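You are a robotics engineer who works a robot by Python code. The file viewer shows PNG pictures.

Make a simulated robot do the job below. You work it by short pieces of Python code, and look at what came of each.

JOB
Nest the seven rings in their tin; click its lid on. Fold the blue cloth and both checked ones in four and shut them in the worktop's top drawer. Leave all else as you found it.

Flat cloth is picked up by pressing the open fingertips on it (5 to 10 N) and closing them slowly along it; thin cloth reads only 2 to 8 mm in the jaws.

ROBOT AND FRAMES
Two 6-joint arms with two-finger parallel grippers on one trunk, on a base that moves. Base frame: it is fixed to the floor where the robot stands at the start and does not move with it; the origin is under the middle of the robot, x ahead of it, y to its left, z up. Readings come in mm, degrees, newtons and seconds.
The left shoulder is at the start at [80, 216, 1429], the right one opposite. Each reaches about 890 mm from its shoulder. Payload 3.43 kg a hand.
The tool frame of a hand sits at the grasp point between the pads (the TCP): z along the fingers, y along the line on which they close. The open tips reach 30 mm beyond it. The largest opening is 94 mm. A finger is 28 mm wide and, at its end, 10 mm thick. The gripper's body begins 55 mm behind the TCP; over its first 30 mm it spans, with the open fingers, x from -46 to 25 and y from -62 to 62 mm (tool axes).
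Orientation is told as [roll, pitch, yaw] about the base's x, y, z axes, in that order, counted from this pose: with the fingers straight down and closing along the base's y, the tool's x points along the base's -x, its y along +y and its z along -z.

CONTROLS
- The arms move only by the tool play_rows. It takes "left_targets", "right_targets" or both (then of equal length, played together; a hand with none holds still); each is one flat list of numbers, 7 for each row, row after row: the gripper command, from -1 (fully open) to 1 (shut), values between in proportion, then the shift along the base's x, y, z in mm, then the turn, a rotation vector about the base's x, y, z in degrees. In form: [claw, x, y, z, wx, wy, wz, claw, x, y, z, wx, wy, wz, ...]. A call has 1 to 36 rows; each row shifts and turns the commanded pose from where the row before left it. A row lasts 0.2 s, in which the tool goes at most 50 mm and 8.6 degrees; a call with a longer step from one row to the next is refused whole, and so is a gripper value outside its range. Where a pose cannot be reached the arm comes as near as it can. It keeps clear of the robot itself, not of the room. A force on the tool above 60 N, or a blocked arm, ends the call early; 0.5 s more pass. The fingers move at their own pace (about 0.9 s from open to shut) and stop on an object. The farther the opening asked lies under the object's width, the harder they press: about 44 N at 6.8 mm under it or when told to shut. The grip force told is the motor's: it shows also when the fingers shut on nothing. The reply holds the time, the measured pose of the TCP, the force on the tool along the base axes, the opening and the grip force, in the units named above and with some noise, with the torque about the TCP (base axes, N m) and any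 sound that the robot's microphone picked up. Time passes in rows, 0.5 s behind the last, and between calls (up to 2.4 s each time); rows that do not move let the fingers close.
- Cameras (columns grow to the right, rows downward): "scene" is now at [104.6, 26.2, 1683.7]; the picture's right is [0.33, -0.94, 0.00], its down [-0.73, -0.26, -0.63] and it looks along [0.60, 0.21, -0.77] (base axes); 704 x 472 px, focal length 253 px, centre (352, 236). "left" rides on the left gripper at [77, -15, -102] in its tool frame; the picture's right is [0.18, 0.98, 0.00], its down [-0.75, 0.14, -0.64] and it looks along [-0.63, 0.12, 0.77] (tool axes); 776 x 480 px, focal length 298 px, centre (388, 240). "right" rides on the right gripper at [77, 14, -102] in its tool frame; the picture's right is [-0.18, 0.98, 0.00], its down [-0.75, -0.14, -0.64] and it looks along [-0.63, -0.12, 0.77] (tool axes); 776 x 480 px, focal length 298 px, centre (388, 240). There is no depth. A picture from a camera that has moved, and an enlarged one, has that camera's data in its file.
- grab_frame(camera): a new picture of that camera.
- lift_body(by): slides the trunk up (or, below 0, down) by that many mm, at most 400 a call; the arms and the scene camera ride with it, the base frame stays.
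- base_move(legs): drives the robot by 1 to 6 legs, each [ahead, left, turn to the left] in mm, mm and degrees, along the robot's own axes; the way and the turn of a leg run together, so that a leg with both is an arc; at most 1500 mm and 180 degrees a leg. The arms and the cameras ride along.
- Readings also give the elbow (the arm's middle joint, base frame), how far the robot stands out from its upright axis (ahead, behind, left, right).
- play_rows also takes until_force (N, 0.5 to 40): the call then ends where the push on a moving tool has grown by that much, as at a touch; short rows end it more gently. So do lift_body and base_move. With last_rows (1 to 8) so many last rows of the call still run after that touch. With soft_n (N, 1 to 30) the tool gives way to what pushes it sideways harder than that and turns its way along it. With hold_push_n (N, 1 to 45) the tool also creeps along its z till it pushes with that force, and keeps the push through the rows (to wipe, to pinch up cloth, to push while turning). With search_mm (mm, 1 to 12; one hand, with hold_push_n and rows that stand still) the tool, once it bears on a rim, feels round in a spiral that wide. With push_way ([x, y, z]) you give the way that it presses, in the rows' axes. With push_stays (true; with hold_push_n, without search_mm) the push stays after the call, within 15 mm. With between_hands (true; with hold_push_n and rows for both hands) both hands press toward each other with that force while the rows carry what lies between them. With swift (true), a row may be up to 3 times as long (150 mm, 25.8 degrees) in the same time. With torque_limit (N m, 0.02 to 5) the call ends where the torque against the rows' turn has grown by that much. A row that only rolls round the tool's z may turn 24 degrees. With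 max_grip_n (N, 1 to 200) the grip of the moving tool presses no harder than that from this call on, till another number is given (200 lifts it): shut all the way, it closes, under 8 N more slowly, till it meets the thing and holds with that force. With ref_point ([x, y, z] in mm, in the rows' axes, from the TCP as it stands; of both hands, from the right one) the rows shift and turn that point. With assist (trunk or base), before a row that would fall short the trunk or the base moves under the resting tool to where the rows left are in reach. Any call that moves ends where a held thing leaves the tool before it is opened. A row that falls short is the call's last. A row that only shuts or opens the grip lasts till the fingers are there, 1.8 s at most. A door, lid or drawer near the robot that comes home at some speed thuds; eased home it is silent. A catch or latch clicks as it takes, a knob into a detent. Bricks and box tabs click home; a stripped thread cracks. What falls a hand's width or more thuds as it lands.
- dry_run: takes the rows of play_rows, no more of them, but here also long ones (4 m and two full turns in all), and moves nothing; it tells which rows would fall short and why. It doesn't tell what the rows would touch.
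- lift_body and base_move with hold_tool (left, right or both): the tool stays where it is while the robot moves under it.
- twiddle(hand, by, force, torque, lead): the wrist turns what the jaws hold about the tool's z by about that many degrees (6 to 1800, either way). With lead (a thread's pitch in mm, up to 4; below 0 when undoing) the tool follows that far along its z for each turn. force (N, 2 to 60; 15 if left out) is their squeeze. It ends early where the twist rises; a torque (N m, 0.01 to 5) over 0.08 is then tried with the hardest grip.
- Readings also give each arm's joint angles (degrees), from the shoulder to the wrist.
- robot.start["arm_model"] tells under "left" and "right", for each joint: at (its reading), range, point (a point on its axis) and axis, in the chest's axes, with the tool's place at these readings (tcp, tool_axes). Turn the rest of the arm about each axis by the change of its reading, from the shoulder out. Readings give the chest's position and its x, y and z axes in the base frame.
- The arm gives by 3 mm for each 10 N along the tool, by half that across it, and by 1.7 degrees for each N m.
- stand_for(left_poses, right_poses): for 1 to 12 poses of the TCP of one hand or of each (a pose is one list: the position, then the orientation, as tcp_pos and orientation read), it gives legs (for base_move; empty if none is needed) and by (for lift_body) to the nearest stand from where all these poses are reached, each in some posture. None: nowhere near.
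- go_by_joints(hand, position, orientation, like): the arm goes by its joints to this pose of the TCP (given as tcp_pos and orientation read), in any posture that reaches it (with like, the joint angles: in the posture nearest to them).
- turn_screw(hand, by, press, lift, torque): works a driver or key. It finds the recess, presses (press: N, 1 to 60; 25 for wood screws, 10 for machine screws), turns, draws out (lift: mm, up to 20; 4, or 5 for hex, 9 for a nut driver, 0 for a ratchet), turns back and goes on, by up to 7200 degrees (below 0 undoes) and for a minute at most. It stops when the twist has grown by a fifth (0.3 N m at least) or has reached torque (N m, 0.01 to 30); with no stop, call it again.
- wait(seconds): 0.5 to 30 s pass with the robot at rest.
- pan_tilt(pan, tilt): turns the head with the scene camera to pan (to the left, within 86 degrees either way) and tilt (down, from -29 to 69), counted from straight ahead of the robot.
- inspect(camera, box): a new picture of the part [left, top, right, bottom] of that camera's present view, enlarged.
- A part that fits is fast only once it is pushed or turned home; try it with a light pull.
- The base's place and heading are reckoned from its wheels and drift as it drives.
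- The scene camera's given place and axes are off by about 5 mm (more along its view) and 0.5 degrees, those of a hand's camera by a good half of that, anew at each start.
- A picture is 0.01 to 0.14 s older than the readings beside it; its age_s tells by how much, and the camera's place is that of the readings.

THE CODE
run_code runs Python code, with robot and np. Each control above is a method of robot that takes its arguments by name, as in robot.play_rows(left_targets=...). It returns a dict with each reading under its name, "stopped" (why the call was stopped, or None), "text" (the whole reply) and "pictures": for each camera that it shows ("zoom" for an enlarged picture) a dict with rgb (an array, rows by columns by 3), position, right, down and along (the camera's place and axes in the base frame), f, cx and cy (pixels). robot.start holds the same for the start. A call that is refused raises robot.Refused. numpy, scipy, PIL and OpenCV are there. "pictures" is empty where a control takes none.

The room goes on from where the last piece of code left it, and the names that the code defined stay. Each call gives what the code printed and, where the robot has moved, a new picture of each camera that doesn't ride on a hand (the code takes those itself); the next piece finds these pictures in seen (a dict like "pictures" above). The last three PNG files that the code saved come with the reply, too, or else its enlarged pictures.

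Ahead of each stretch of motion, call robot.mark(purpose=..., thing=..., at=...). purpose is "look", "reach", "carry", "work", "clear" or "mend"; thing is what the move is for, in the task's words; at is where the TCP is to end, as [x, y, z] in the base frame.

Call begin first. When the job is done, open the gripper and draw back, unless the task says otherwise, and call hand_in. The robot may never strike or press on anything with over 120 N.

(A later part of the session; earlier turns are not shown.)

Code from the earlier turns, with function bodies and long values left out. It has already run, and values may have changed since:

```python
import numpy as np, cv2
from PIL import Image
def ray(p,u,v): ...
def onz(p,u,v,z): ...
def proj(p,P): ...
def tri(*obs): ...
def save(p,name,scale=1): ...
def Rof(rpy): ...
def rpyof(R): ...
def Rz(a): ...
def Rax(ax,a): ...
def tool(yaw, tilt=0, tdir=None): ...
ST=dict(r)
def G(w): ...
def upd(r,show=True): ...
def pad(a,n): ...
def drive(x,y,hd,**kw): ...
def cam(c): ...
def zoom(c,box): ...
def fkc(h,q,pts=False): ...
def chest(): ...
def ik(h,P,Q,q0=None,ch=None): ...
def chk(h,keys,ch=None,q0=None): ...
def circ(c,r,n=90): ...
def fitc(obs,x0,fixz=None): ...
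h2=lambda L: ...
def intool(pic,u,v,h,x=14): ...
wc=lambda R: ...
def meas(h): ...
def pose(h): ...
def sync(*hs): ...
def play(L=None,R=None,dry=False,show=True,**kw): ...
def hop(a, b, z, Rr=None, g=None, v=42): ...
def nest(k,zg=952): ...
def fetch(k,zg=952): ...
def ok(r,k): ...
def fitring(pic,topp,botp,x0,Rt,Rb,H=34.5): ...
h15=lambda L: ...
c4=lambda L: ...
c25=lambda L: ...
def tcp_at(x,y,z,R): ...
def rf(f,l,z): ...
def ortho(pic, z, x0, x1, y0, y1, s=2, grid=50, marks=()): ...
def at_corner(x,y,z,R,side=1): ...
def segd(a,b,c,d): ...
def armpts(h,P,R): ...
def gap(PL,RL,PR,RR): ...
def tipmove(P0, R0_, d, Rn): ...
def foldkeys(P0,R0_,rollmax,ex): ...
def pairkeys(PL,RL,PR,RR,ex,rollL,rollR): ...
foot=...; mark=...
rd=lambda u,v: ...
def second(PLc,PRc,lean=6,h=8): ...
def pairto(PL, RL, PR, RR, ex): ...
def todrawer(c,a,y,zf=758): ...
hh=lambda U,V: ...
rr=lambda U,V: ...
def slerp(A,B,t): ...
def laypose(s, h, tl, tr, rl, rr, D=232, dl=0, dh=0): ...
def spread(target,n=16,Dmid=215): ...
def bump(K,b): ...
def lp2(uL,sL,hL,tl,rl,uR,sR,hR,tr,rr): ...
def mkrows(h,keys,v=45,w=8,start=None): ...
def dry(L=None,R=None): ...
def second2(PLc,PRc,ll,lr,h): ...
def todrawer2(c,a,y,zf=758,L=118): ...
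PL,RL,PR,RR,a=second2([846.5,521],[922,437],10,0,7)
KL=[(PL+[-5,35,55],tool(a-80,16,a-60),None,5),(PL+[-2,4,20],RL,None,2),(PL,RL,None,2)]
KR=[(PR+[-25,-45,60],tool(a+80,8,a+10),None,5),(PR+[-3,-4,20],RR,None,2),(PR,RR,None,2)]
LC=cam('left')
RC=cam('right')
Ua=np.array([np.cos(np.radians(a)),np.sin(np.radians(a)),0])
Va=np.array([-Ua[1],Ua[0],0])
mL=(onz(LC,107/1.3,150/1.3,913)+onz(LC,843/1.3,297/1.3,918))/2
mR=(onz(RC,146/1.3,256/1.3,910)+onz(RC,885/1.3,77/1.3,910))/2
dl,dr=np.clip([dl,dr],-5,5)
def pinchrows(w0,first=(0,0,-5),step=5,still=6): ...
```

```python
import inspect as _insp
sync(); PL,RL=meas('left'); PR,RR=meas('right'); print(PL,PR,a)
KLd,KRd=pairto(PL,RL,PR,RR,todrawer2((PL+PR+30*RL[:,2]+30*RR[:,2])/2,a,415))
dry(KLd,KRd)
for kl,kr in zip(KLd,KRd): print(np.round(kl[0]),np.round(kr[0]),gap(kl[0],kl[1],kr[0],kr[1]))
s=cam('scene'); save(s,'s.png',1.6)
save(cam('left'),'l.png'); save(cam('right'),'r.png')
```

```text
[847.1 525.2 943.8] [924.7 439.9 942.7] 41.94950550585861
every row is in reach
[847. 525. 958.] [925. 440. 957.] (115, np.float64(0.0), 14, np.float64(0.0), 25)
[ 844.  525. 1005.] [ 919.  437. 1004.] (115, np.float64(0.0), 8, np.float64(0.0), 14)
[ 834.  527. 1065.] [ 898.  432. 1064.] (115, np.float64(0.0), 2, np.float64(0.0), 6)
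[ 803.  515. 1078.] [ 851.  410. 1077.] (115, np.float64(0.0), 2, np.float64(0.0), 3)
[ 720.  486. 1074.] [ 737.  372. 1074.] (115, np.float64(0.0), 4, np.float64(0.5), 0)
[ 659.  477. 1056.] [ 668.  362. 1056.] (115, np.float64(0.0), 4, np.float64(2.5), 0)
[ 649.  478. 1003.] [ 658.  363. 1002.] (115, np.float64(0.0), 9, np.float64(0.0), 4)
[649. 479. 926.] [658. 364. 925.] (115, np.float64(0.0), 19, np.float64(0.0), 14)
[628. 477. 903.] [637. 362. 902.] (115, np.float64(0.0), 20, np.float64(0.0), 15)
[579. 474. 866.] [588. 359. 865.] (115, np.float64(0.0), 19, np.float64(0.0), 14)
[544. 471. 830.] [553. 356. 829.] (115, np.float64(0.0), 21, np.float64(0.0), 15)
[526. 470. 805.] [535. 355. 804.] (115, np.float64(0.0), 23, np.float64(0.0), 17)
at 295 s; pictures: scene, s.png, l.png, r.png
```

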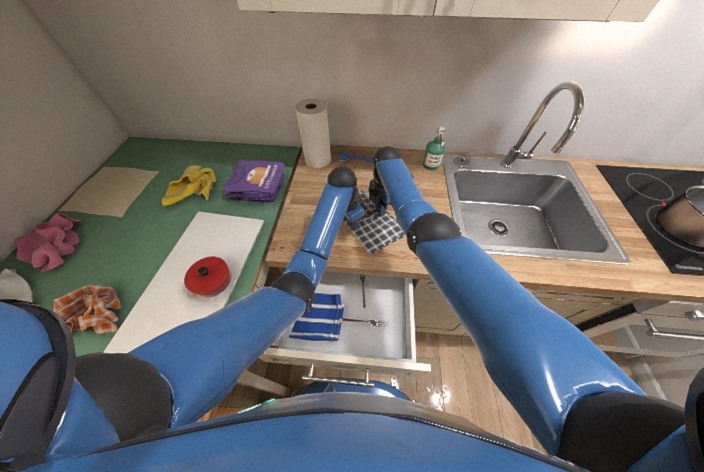

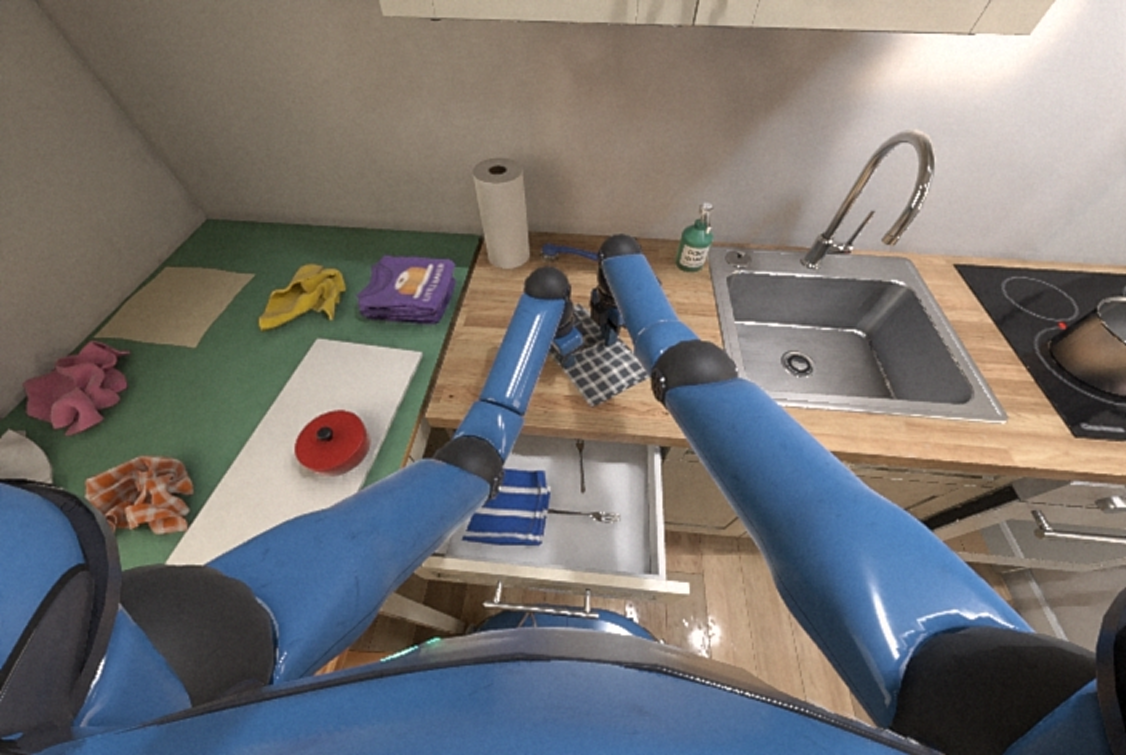

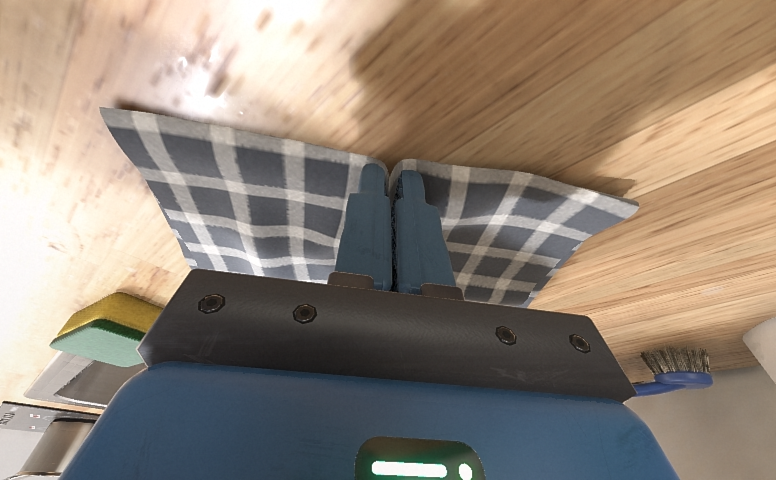

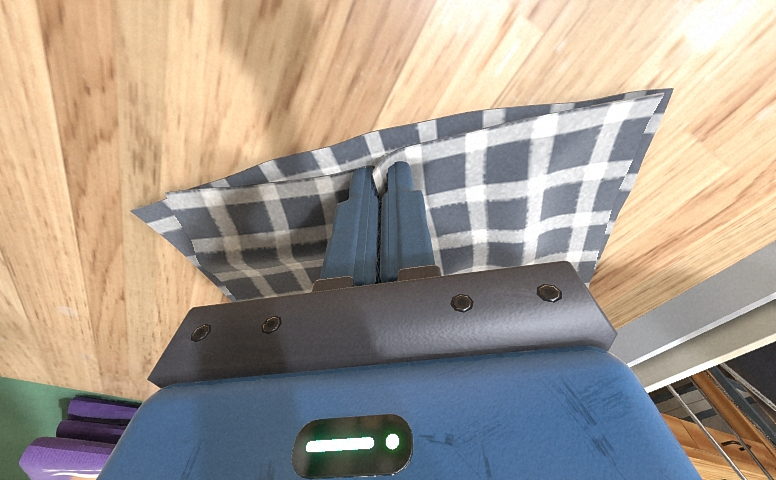

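```python
robot.mark(purpose='work',thing='grey checked cloth (second fold)',at=KLd[3][0].tolist())
k0L=(PL,RL,1,1); k0R=(PR,RR,1,1)
mid=lambda k0,k1,t:(k0[0]*(1-t)+k1[0]*t,slerp(k0[1],k1[1],t),None,1)
r=play(L=[k0L,KLd[0],mid(KLd[0],KLd[1],.5)],R=[k0R,KRd[0],mid(KRd[0],KRd[1],.5)])
save(cam('left'),'l.png'); save(cam('right'),'r.png'); save(zoom('scene',(320,160,440,270)),'z.png')
```

```text
t=296.9 stop=None
 l p=[847.1, 526.2, 977.0] o=[1.7, -10.2, -49.6] F=[-0.2, -0.4, 0.4] w=3.7 g=44.1 q=[-16, 35, 0, 78, 5, -104, -37]
 r p=[922.0, 437.6, 975.0] o=[-1.7, -0.1, 130.9] F=[0.6, 0.3, 0.9] w=2.4 g=44.1 q=[-14, 53, 0, 45, 1, -96, -112]
  left joints allow a turn about the tool's z of: [130.0, -210.0] | right joints allow a turn about the tool's z of: [280.0, -60.0]
at 297 s; pictures: scene, l.png, r.png, z.png
```

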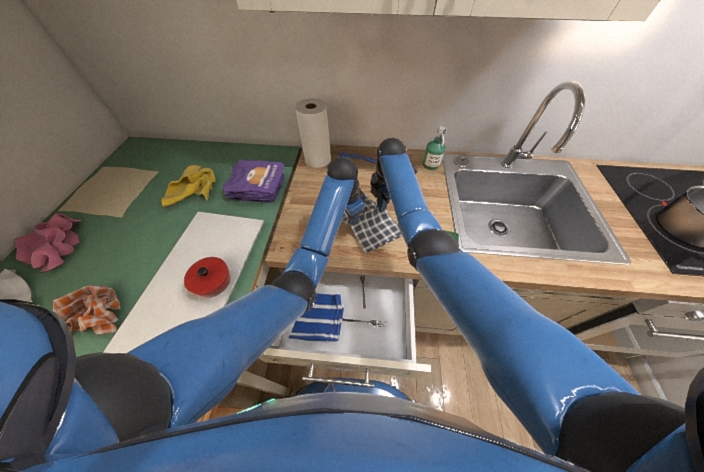

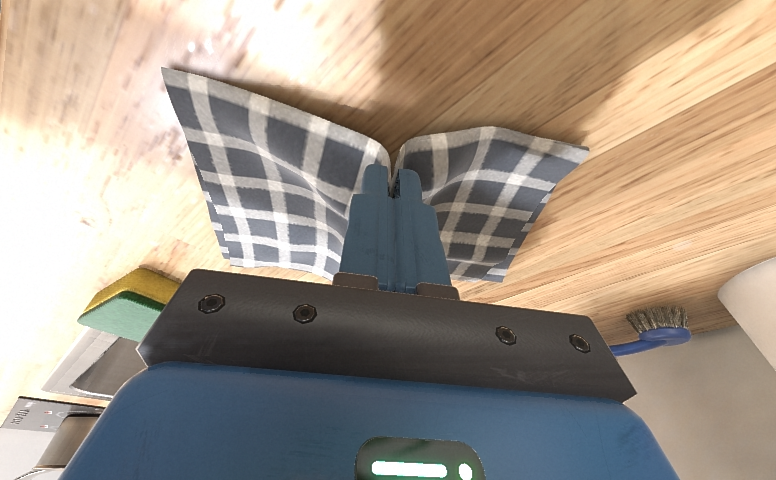

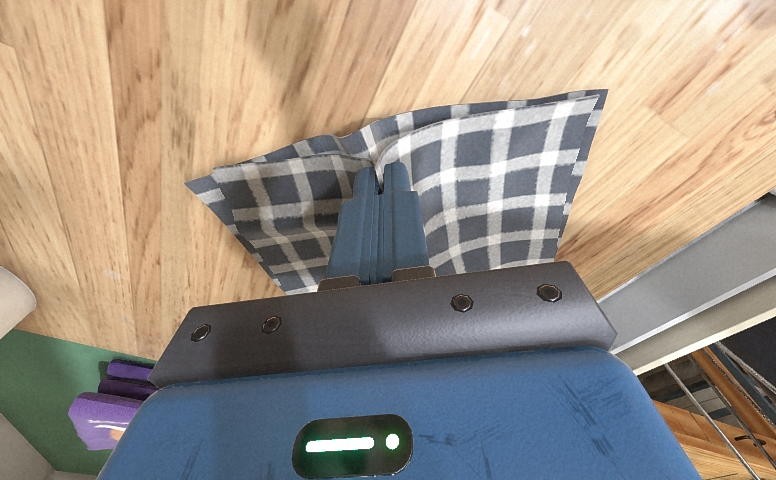

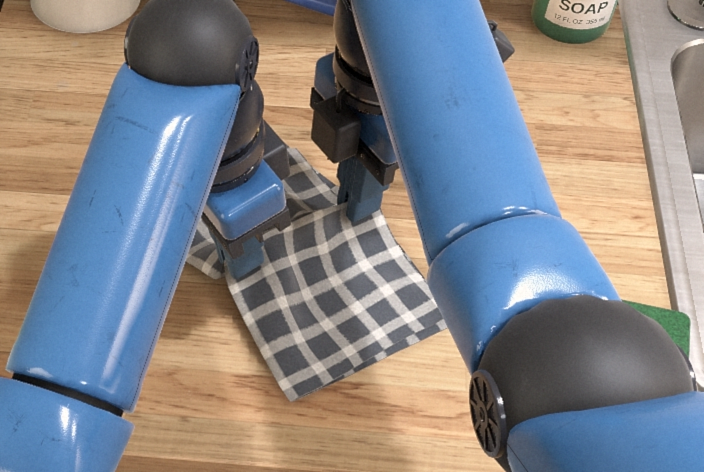

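```python
r=play(L=[KLd[1][:3]+(1,),KLd[2]],R=[KRd[1][:3]+(1,),KRd[2]])
save(cam('left'),'l.png'); save(cam('right'),'r.png'); save(zoom('scene',(320,160,440,270)),'z.png')
```

```text
t=298.2 stop=None
 l p=[833.7, 526.6, 1063.9] o=[12.6, -9.8, -58.9] F=[-1.3, -0.1, 0.5] w=3.7 g=43.9 q=[-19, 36, 0, 94, -2, -114, -45]
 r p=[898.1, 431.7, 1063.2] o=[-11.8, 0.4, 123.8] F=[0.7, 0.5, 0.9] w=2.4 g=44.3 q=[-14, 45, 0, 77, 3, -110, -104]
  left joints allow a turn about the tool's z of: [120.0, -210.0] | right joints allow a turn about the tool's z of: [270.0, -60.0]
at 299 s; pictures: scene, l.png, r.png, z.png
```

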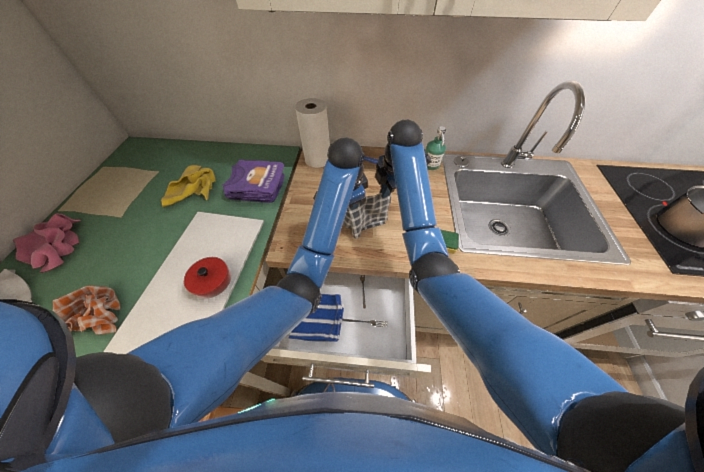

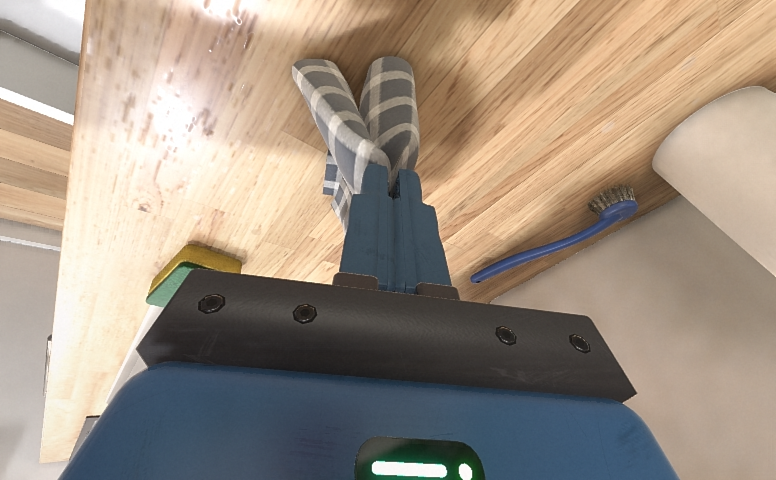

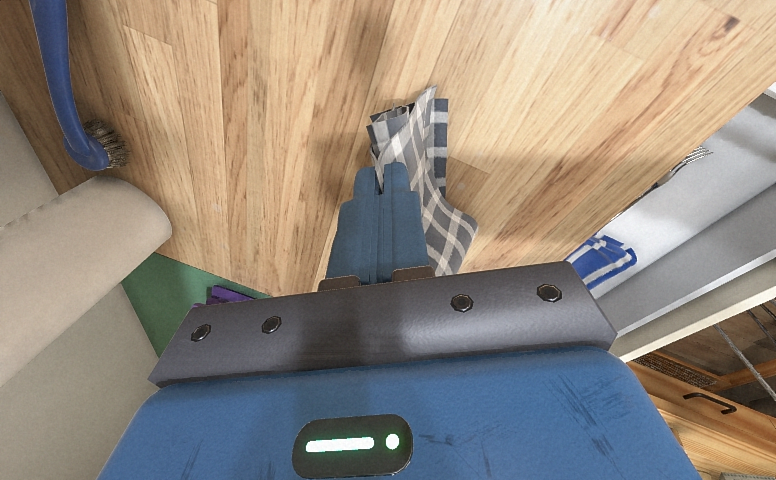

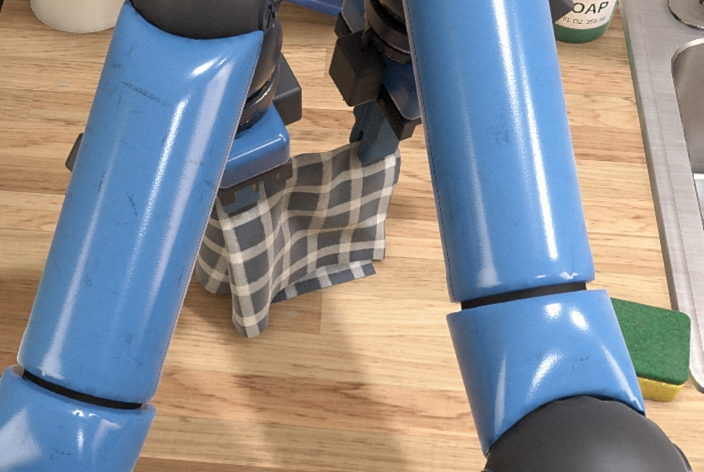

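```python
save(zoom('right',(300,70,520,230)),'r.png'); save(zoom('left',(260,40,500,240)),'l.png'); save(zoom('scene',(340,185,405,245)),'z.png')
```

```text
at 299 s; pictures: r.png, l.png, z.png
```

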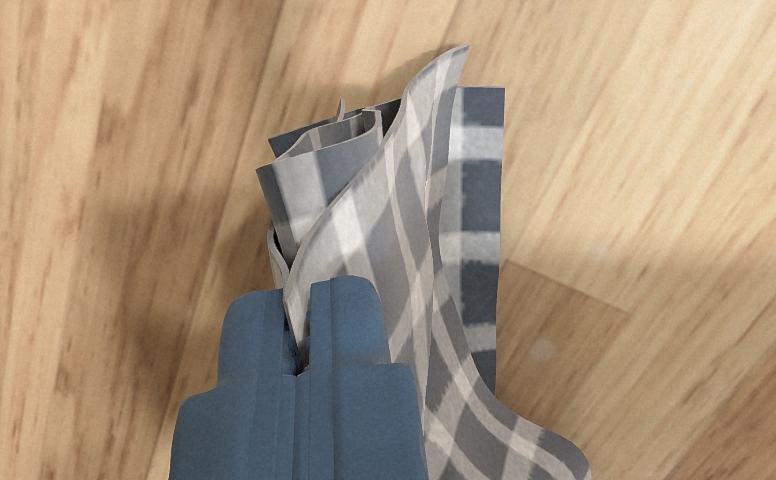

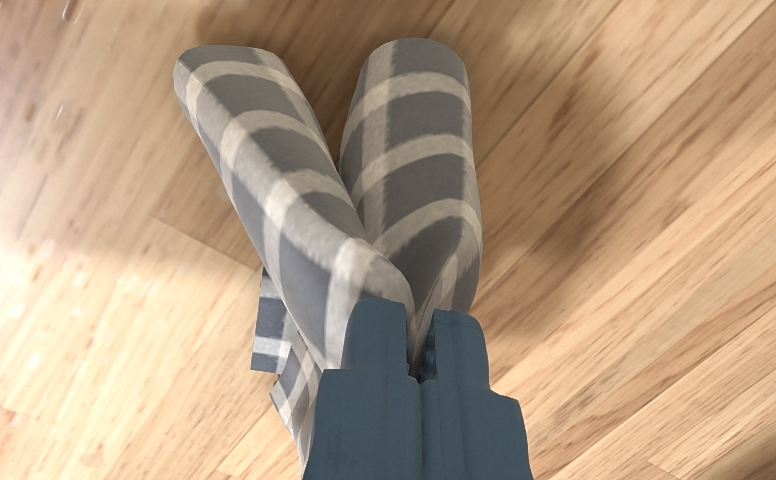

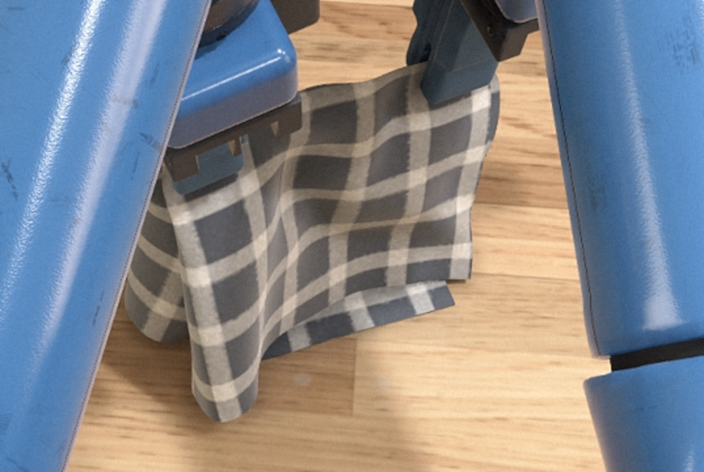

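```python
print(ST.keys())
for k in ST:
    if 'chest' in k: print(k,ST[k])
PL,RL=pose('left'); PR,RR=pose('right'); print(PL,rpyof(RL),PR,rpyof(RR))
```

```text
dict_keys(['stopped', 'text', 'legs', 'by', 'pictures', 'time', 'left_tcp_pos', 'left_orientation', 'left_wrist_force', 'left_ft_torque', 'left_width', 'left_grasp_force', 'left_joint angles', 'left_elbow', 'right_tcp_pos', 'right_orientation', 'right_wrist_force', 'right_ft_torque', 'right_width', 'right_grasp_force', 'right_joint angles', 'right_elbow', 'trunk travel left (down, up)', 'robot x, y, heading', 'stands out', 'chest position', 'chest axes', 'head pan, tilt', 'arm_model', 'left hand out of reach, approached as far as the arm can', "left joints allow a turn about the tool's z of", "right joints allow a turn about the tool's z of", 'cut short', 'left_mean force', 'right_mean force', 'stopped in row 5 (right hand)', 'the right tool went since the first touch', 'heard', 'right hand out of reach, approached as far as the arm can'])
chest position [222.6, 431.8, 1360.5]
chest axes [[0.9961, 0.0885, -0.0008], [-0.0885, 0.9961, -0.0001], [0.0008, 0.0001, 1.0]]
[ 833.72645162  527.06140057 1064.62931586] [ 12.38987008 -10.06353336 -58.73767489] [ 898.44621552  431.61861554 1063.58674885] [-11.80016606   0.31133799 123.97131501]
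at 299 s; pictures: none, as the robot has not moved
```

```python
print(ST['trunk travel left (down, up)'])
ch=(222.6,431.8,1460.5,5.1)
tip=lambda P,R:(np.array(P,float)-30*R[:,2],R)
KL=[(PL+[0,0,100],RL),tip((815,520,1145),tool(-10,8,-10)),tip((800,510,1150),tool(40,14,-60)),tip((795,500,1160),tool(80,35,-90)),tip((790,490,1170),tool(94,65,-86))]
chk('left',KL,ch)
KR=[(PR+[0,0,100],RR),tip((880,370,1150),tool(115,20,100)),tip((830,320,1130),tool(100,45,94)),tip((800,300,1080),tool(94,60,94)),tip((795,440,1050),tool(94,60,94)),tip((795,360,1150),tool(94,20,60))]
chk('right',KR,ch)
print('drawer')
for c in (ch,(222.6,431.8,1400,5.1)):
    chk('left',[tip((790,490,1100),tool(94,55,-80)),tip((660,480,1030),tool(94,50,-70)),tip((650,480,900),tool(94,50,-75)),tip((520,480,780),tool(94,45,-86))],c,q0=[0,30,0,80,80,-90,90])
    chk('right',[tip((795,360,1100),tool(94,20,30)),tip((670,350,1030),tool(94,20,20)),tip((660,350,900),tool(94,15,20)),tip((530,350,780),tool(94,0))],c)
```

```text
[-691.0, 149.0]
l [834, 527, 1165] q [-19, 36, 0, 94, -2, -114, -45] err 0.0 margin 1
l [811, 521, 1175] q [-19, 34, 0, 96, -1, -115, 4] err 27.6 margin 0
l [796, 516, 1179] q [-16, 32, 0, 101, 13, -115, 59] err 27.6 margin 0
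l [795, 517, 1185] q [-7, 33, 0, 94, 42, -115, 105] err 14.2 margin 0
l [788, 517, 1183] q [1, 27, 0, 91, 68, -103, 115] err 0.0 margin 12
r [898, 432, 1164] q [-14, 45, 0, 76, 3, -110, -104] err 0.0 margin 5
r [882, 360, 1178] q [-1, 44, 0, 76, 25, -115, -96] err 21.7 margin 0
r [831, 299, 1151] q [13, 32, 0, 87, 52, -115, -82] err 9.1 margin 0
r [802, 274, 1095] q [20, 26, 0, 79, 63, -113, -86] err 0.0 margin 2
r [797, 414, 1065] q [4, 22, 0, 80, 61, -98, -81] err 0.0 margin 17
r [790, 351, 1178] q [-3, 23, 0, 114, 20, -115, -73] err 27.7 margin 0
drawer
l [786, 514, 1117] q [-2, 22, 0, 92, 55, -98, 108] err 0.0 margin 17
l [652, 502, 1049] q [-6, -5, 0, 117, 46, -89, 104] err 0.0 margin 26
l [644, 502, 919] q [-5, -5, 0, 94, 49, -78, 88] err 0.0 margin 37
l [519, 501, 801] q [-7, -14, 0, 82, 48, -70, 78] err 0.0 margin 45
r [786, 355, 1128] q [-8, 20, 0, 113, 6, -113, -77] err 0.0 margin 2
r [660, 346, 1058] q [-15, -4, 0, 130, 0, -106, -74] err 0.0 margin 9
r [653, 347, 929] q [-15, -9, 0, 111, 0, -87, -74] err 0.0 margin 28
r [530, 350, 810] q [-26, -16, 0, 97, 0, -81, -63] err 0.0 margin 34
l [786, 514, 1117] q [-2, 26, 0, 98, 57, -104, 116] err 0.0 margin 11
l [652, 502, 1049] q [-6, -1, 0, 124, 46, -97, 112] err 0.0 margin 18
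l [644, 502, 919] q [-5, -6, 0, 105, 48, -85, 96] err 0.0 margin 30
l [519, 501, 801] q [-7, -18, 0, 97, 46, -78, 86] err 0.0 margin 37
r [786, 355, 1128] q [-8, 22, 0, 119, 7, -115, -76] err 22.8 margin 0
r [660, 346, 1058] q [-15, 1, 0, 136, 0, -115, -74] err 6.8 margin 0
r [653, 347, 929] q [-15, -7, 0, 120, 0, -98, -74] err 0.0 margin 17
r [530, 350, 810] q [-26, -18, 0, 109, 0, -92, -63] err 0.0 margin 23
at 299 s; pictures: none, as the robot has not moved
```

```python
robot.mark(purpose='mend',thing='grey checked cloth (inner layer slipped from the right pinch)',at=(PL+[0,0,100]).tolist())
r=upd(robot.lift_body(by=100)); sync()
print(ST['chest position'])
save(zoom('right',(280,50,540,250)),'r.png'); save(zoom('left',(260,20,520,240)),'l.png'); save(zoom('scene',(325,175,420,265)),'z.png')
```

```text
t=300.7 stop=None
 l p=[834.4, 526.5, 1163.3] o=[12.6, -9.8, -58.9] F=[-1.3, 0.3, 0.4] w=3.7 g=43.7 q=[-19, 36, 0, 94, -2, -114, -45]
 r p=[897.8, 431.4, 1162.4] o=[-11.8, 0.4, 123.9] F=[2.2, 0.7, -0.2] w=2.4 g=43.8 q=[-14, 45, 0, 77, 3, -110, -104]
[222.5, 431.8, 1458.5]
at 301 s; pictures: scene, r.png, l.png, z.png
```

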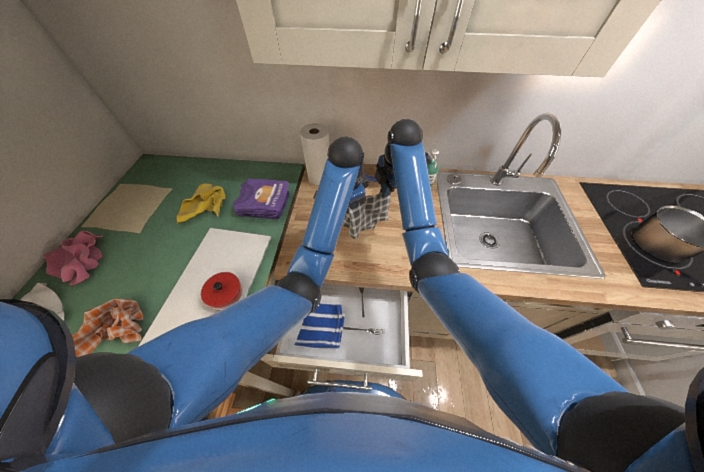

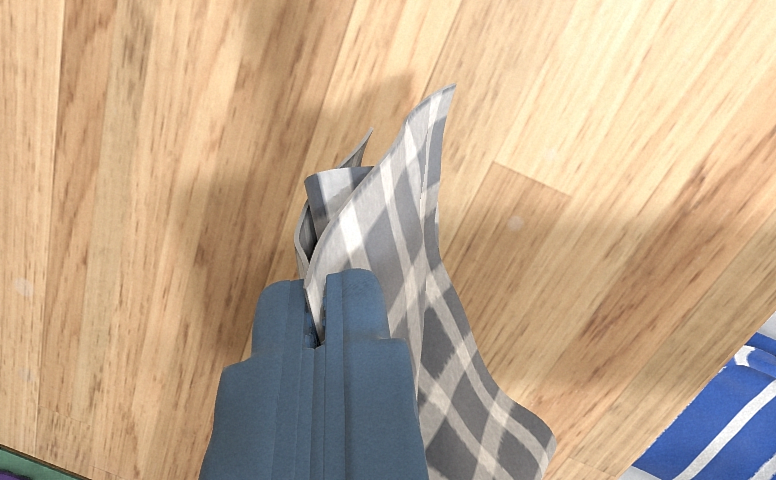

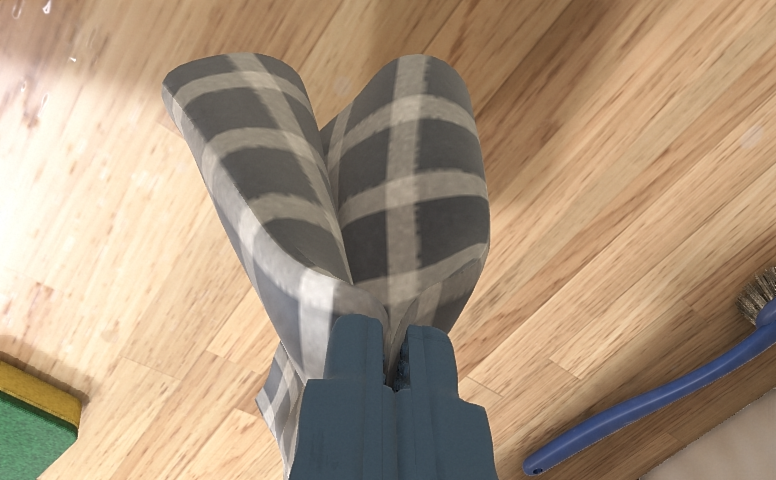

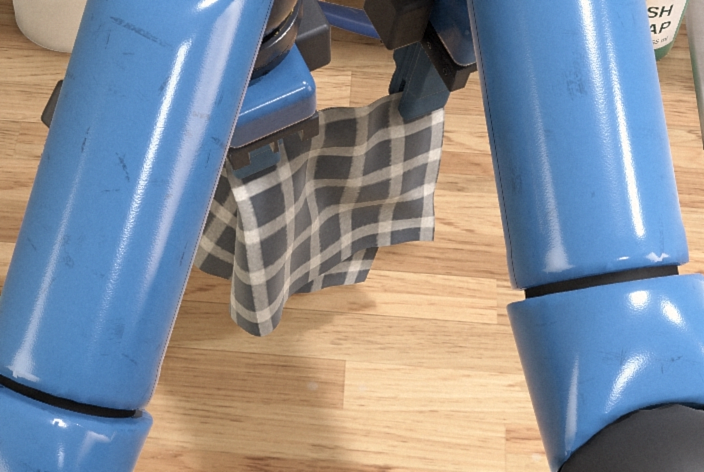

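```python
PL,RL=pose('left'); PR,RR=pose('right')
KL=[(PL,RL,None,3),(*tip((828,523,1135),tool(-35,16,-10)),None,3),(*tip((815,515,1137),tool(0,17,-20)),None,5),(*tip((800,508,1140),tool(45,22,-55)),None,6),(*tip((795,500,1150),tool(80,42,-80)),None,5),(*tip((790,492,1165),tool(94,68,-86)),None,4)]
KR=[(PR,RR,G(30),3),(*tip((905,385,1135),tool(120,16,60)),G(60),3),(*tip((870,330,1110),tool(108,30,80)),G(70),5),(*tip((820,300,1075),tool(98,50,90)),G(70),6),(*tip((800,320,1055),tool(94,58,94)),G(70),5)]
chk('left',KL); chk('right',KR)
r=play(L=KL,R=KR,dry=True)
```

```text
l [834, 526, 1163] q [-19, 36, 0, 94, -2, -114, -45] err 0.0 margin 1
l [820, 524, 1164] q [-19, 34, 0, 98, -1, -115, -22] err 1.3 margin 0
l [807, 518, 1166] q [-19, 32, 0, 101, 2, -115, 15] err 3.8 margin 0
l [794, 517, 1168] q [-14, 30, 0, 103, 18, -115, 64] err 5.5 margin 0
l [792, 520, 1172] q [-5, 29, 0, 98, 45, -111, 103] err 0.0 margin 4
l [788, 520, 1176] q [1, 26, 0, 89, 71, -101, 113] err 0.0 margin 14
r [898, 431, 1162] q [-14, 45, 0, 77, 3, -110, -104] err 0.0 margin 5
r [901, 378, 1164] q [-6, 43, 0, 80, 13, -112, -103] err 0.0 margin 3
r [867, 315, 1136] q [6, 35, 0, 86, 32, -112, -94] err 0.0 margin 3
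r [820, 277, 1094] q [17, 27, 0, 83, 54, -111, -90] err 0.0 margin 4
r [802, 295, 1071] q [17, 25, 0, 78, 60, -110, -87] err 0.0 margin 5
rows raised left 5 -> 6
27 rows: left hand would fall short: row 8, 12, 15, 18 (row 8: joint 5 at its end (1 is at the shoulder); short by 3.0 mm and 4.0 degrees; another posture of the arm reaches the last pose; with assist the robot looks for a place from which the rows are in reach)
at 303 s; pictures: scene
```

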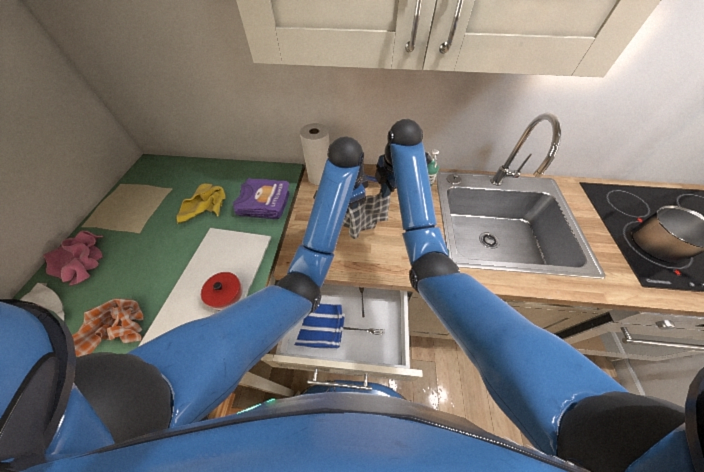

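```python
KL=[(PL,RL,None,3),(*tip((830,523,1133),tool(-35,20,-10)),None,4),(*tip((820,515,1133),tool(0,22,-20)),None,5),(*tip((805,508,1136),tool(45,28,-50)),None,6),(*tip((798,500,1148),tool(80,46,-76)),None,6),(*tip((790,492,1165),tool(94,68,-86)),None,4)]
r=play(L=KL,R=KR,dry=True)
if 'every row' in r['text']:
    robot.mark(purpose='mend',thing='grey checked cloth (regrip along its first fold)',at=KL[-1][0].tolist())
    r=play(L=KL,R=KR)
    save(cam('left'),'l.png'); save(cam('right'),'r.png'); save(zoom('scene',(315,165,435,275)),'z.png')
```

```text
28 rows: every row is in reach
t=309.0 stop=None
 l p=[788.3, 520.5, 1177.5] o=[0.1, 68.2, 94.0] F=[-0.5, -2.2, -1.2] w=3.6 g=44.5 q=[2, 26, 0, 89, 71, -102, 113]
 r p=[801.6, 294.6, 1071.7] o=[-0.4, -58.1, 94.1] F=[2.0, -0.4, -2.3] w=70.4 g=0.1 q=[17, 25, 0, 78, 60, -110, -87]
  left joints allow a turn about the tool's z of: [280.0, -50.0] | right joints allow a turn about the tool's z of: [260.0, -80.0]
at 310 s; pictures: scene, l.png, r.png, z.png
```

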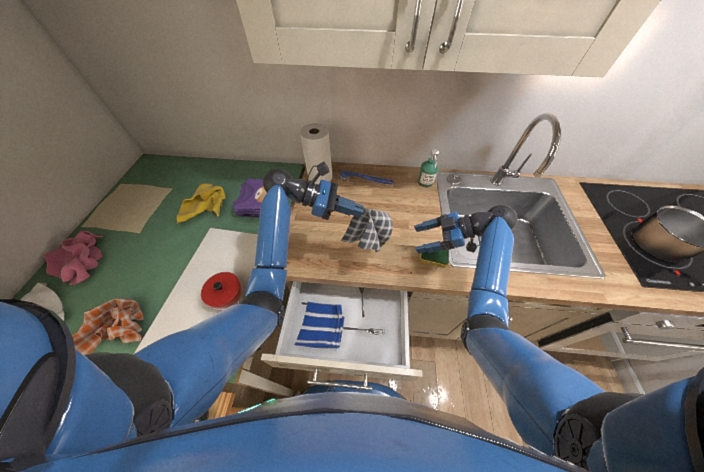

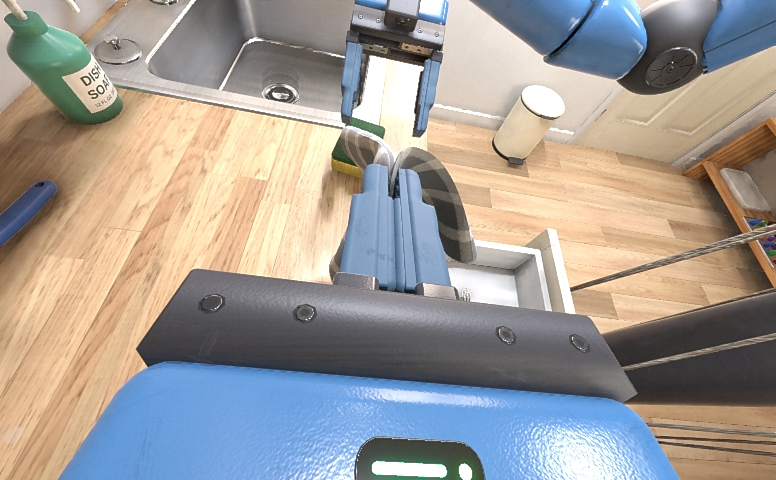

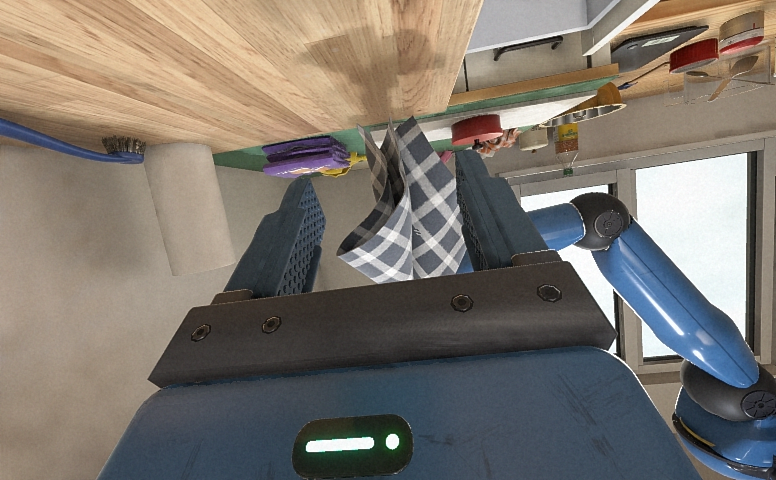

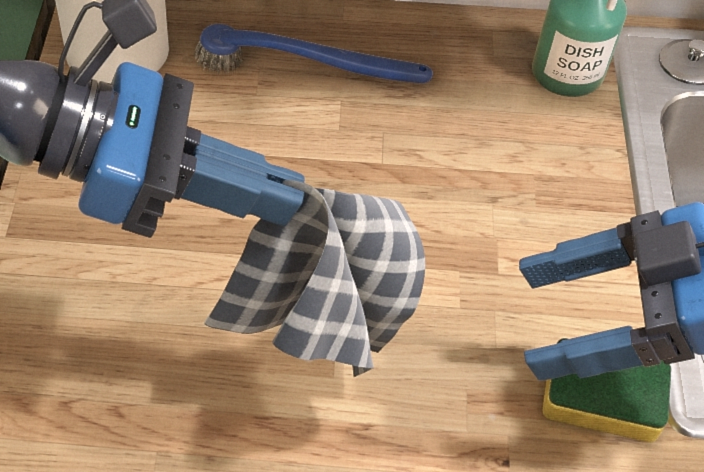

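```python
ZL=zoom('left',(300,100,520,290)); ZR=zoom('right',(300,100,520,300)); ZS=zoom('scene',(335,195,405,260))
save(ZL,'l.png'); 
Image.fromarray(ZR['rgb']).save('r.png'); save(ZS,'z.png')
```

```text
at 312 s; pictures: l.png, r.png, z.png
```

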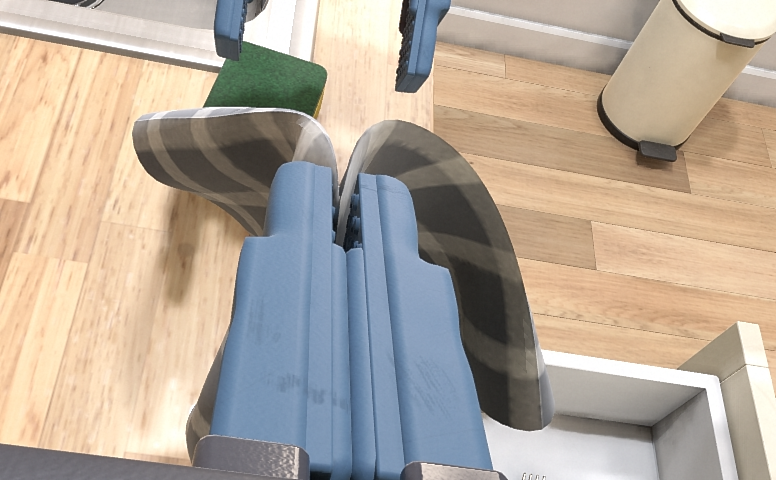

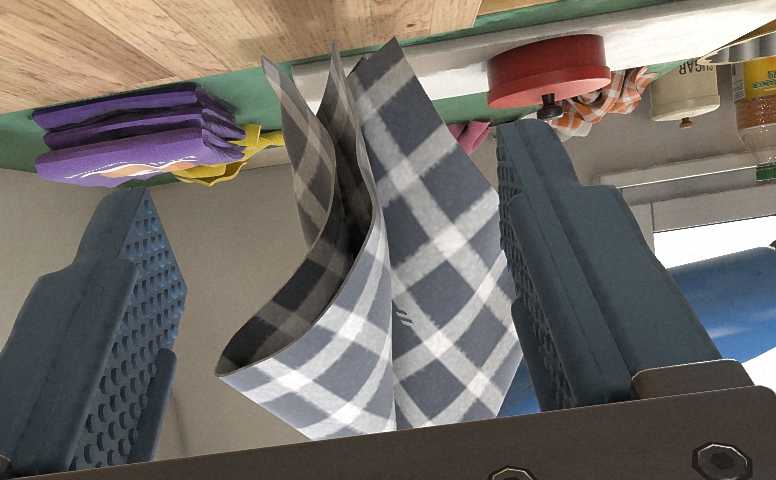

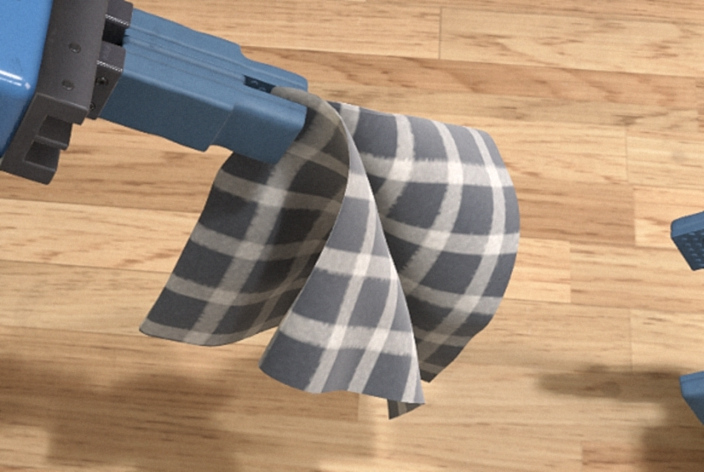

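```python
Sf=tri((ZR,217,373),(ZL,135,124),(ZS,490,133)); print('S far',Sf)
Sn=tri((ZL,545,427),(ZS,261,367)); print('S near',Sn)
print('corner a',tri((ZR,393,38),(ZS,424,403)))
print('corner b',tri((ZR,362,57),(ZS,389,418)))
print('corner b2',tri((ZR,335,40),(ZS,389,418)))
print('corner c',tri((ZR,335,40),(ZS,429,381)))
print('corner d',tri((ZR,263,57),(ZS,429,381)), tri((ZR,263,57),(ZS,488,325)))
p,R=meas('left'); print('tips',p+30*R[:,2])
```

```text
S far (array([ 853.01893058,  412.99000404, 1097.48297584]), [array([-3.7, -4.2]), array([ 9.6, -0.8]), array([-1.9, -5.8])])
S near (array([ 715.66088492,  492.28124423, 1097.11004035]), [array([0. , 0.3]), array([ 0. , -0.1])])
corner a (array([773.74810378, 424.07299984, 995.02584601]), [array([ 0.8, -0.7]), array([-0.2, -0.8])])
corner b (array([776.67261757, 440.28230023, 990.61504415]), [array([ 19.8, -18.7]), array([ -0.7, -20.8])])
corner b2 (array([784.00406   , 440.32308493, 982.12906395]), [array([ 23.4, -22.4]), array([ -0.4, -24.4])])
corner c (array([791.33420077, 423.1153552 , 991.25561947]), [array([ 6.2, -6.2]), array([-0.2, -6.2])])
corner d (array([807.44970954, 423.21761821, 986.63666037]), [array([ 29.5, -29.1]), array([  1.9, -29.6])]) (array([ 816.87140524,  398.83900676, 1000.60558637]), [array([-0.1,  0.1]), array([-0.1,  0.1])])
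tips [ 790.19080165  492.70966742 1166.3589819 ]
at 312 s; pictures: none, as the robot has not moved
```

```python
for z in (1110,1125):
  for t,d in ((20,-35),(22,-45),(25,-45),(18,-30),(28,-50)):
    print(z,t,d,end=' '); chk('left',[tip((820,490,z),tool(94,t,d))])
```

```text
1110 20 -35 l [812, 496, 1138] q [-19, 30, 0, 98, 7, -109, 112] err 0.0 margin 6
1110 22 -45 l [812, 498, 1138] q [-17, 30, 0, 98, 12, -109, 112] err 0.0 margin 6
1110 25 -45 l [811, 499, 1137] q [-16, 28, 0, 100, 14, -106, 112] err 0.0 margin 9
1110 18 -30 l [812, 495, 1139] q [-20, 31, 0, 97, 5, -110, 111] err 0.0 margin 5
1110 28 -50 l [811, 501, 1136] q [-15, 27, 0, 100, 18, -105, 112] err 0.0 margin 10
1125 20 -35 l [812, 496, 1153] q [-19, 31, 0, 99, 8, -111, 112] err 0.0 margin 4
1125 22 -45 l [812, 498, 1153] q [-17, 31, 0, 99, 13, -111, 113] err 0.0 margin 4
1125 25 -45 l [811, 499, 1152] q [-16, 29, 0, 101, 14, -108, 112] err 0.0 margin 7
1125 18 -30 l [812, 495, 1154] q [-20, 32, 0, 98, 5, -113, 112] err 0.0 margin 2
1125 28 -50 l [811, 501, 1151] q [-15, 29, 0, 101, 19, -107, 113] err 0.0 margin 8
at 312 s; pictures: none, as the robot has not moved
```

```python
KL=[(*tip((815,490,1120),tool(94,18,-42)),None,8)]
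r=play(L=KL,dry=True)
if 'every row' in r['text']:
    robot.mark(purpose='mend',thing='grey checked cloth (regrip along its first fold)',at=KL[-1][0].tolist())
    r=play(L=KL)
    ZL=zoom('left',(250,20,550,240)); ZR=zoom('right',(270,70,520,300)); ZS=zoom('scene',(325,185,415,270))
    save(ZL,'l.png'); save(ZR,'r.png'); save(ZS,'z.png')
```

```text
8 rows: every row is in reach
t=313.8 stop=None
 l p=[807.6, 496.9, 1149.3] o=[-12.7, 12.7, 92.7] F=[-1.3, 0.3, 0.8] w=3.6 g=43.8 q=[-19, 32, 0, 98, 9, -113, 112]
 r p=[801.6, 294.3, 1071.6] o=[-0.4, -58.1, 94.1] F=[1.4, -0.6, -2.2] w=70.4 g=0.0 q=[17, 25, 0, 78, 60, -110, -87]
  left joints allow a turn about the tool's z of: [280.0, -60.0]
at 314 s; pictures: scene, l.png, r.png, z.png
```

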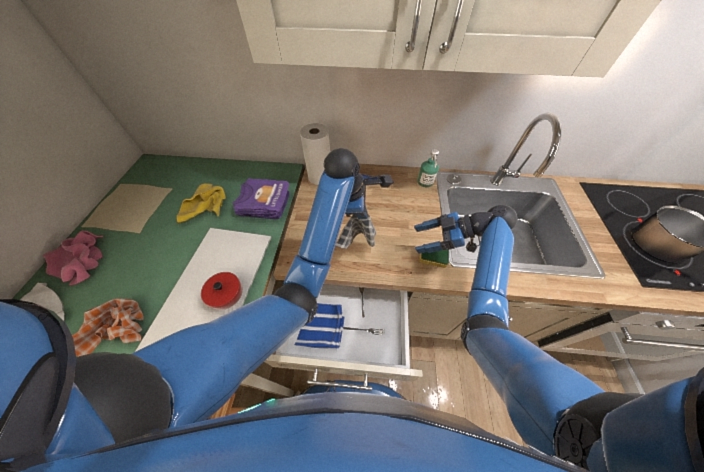

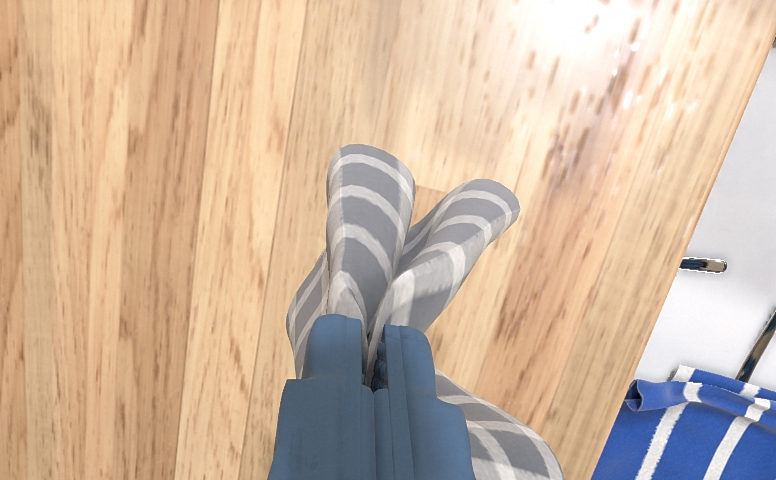

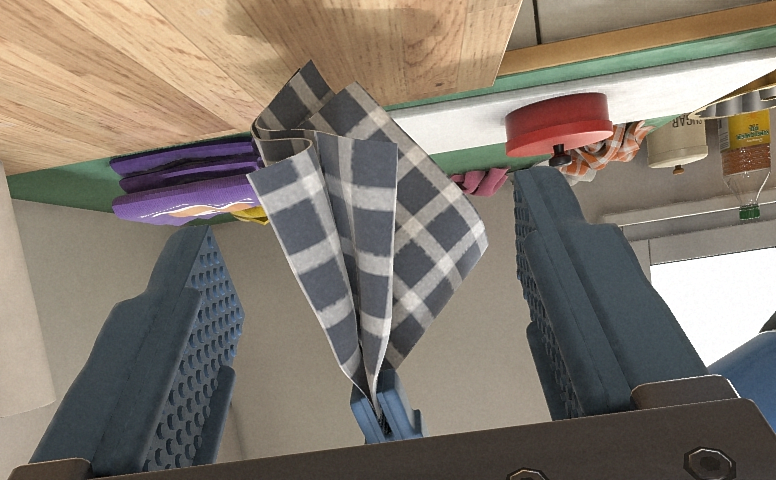

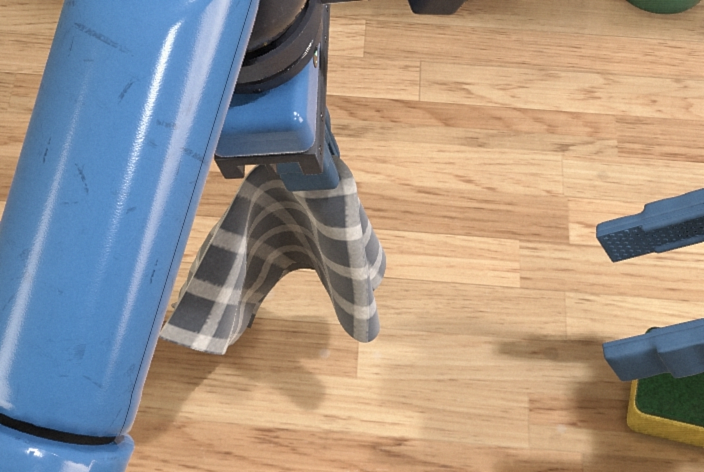

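```python
for ob in [((ZR,247,175),(ZL,333,152)),((ZR,247,175),(ZL,340,147)),((ZR,247,175),(ZS,385,270)),((ZR,397,143),(ZL,518,203)),((ZR,397,143),(ZS,374,340)),((ZR,397,143),(ZL,505,186),(ZS,374,340)),((ZR,310,140),(ZL,412,175))]:
    print(tri(*ob))
p,R=meas('left'); print('tips',p+30*R[:,2])
```

```text
(array([ 856.05882013,  452.64411667, 1009.16678815]), [array([-3.6,  1.3]), array([4.3, 2.3])])
(array([ 854.76198134,  450.26232781, 1009.44628558]), [array([-1.9,  0.7]), array([2.3, 1.2])])
(array([ 844.48249653,  443.68302159, 1004.85647619]), [array([ 15.8, -16.3]), array([  3.1, -15.6])])
(array([ 787.38713759,  449.76759411, 1006.44342903]), [array([-2.8,  0.3]), array([3.3, 1. ])])
(array([ 783.75466582,  445.85648241, 1005.5203112 ]), [array([ 5.3, -5.1]), array([ 0. , -5.2])])
(array([ 788.19298316,  445.94114105, 1003.7647964 ]), [array([-5.6, -7.5]), array([17.9,  6. ]), array([ 0.5, -9.7])])
(array([826.38716475, 452.06799515, 998.85362468]), [array([-5.6,  1.4]), array([6.4, 2.7])])
tips [ 814.4911486   490.78380081 1120.74997061]
at 314 s; pictures: none, as the robot has not moved
```

```python
RRg=tool(92,64,92)
KR=[(*tip((818,400,1048),tool(93,61,93)),-1,3),(*tip((820,472,1017),RRg),-1,3)]
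PL,RL=pose('left'); print(gap(PL,RL,KR[-1][0],RRg))
r=play(R=KR,dry=True)
if 'every row' in r['text']:
    robot.mark(purpose='mend',thing='grey checked cloth (regrip along its first fold)',at=KR[-1][0].tolist())
    r=play(R=KR)
    ZL=zoom('left',(250,20,550,240)); ZR=cam('right'); ZS=zoom('scene',(325,185,415,270))
    save(ZL,'l.png'); save(ZR,'r.png'); save(ZS,'z.png')
```

```text
(130, np.float64(0.0), 2, np.float64(0.0), 26)
6 rows: every row is in reach
t=317.0 stop=None
 l p=[807.6, 496.9, 1149.4] o=[-12.7, 12.8, 92.7] F=[-0.6, 0.2, 0.4] w=3.6 g=44.0 q=[-18, 32, 0, 98, 9, -113, 112]
 r p=[821.3, 445.4, 1030.7] o=[-0.3, -64.0, 92.4] F=[0.4, 1.4, -1.5] w=94.0 g=0.0 q=[1, 26, 0, 66, 64, -89, -88]
  right joints allow a turn about the tool's z of: [260.0, -80.0]
at 317 s; pictures: scene, l.png, r.png, z.png
```

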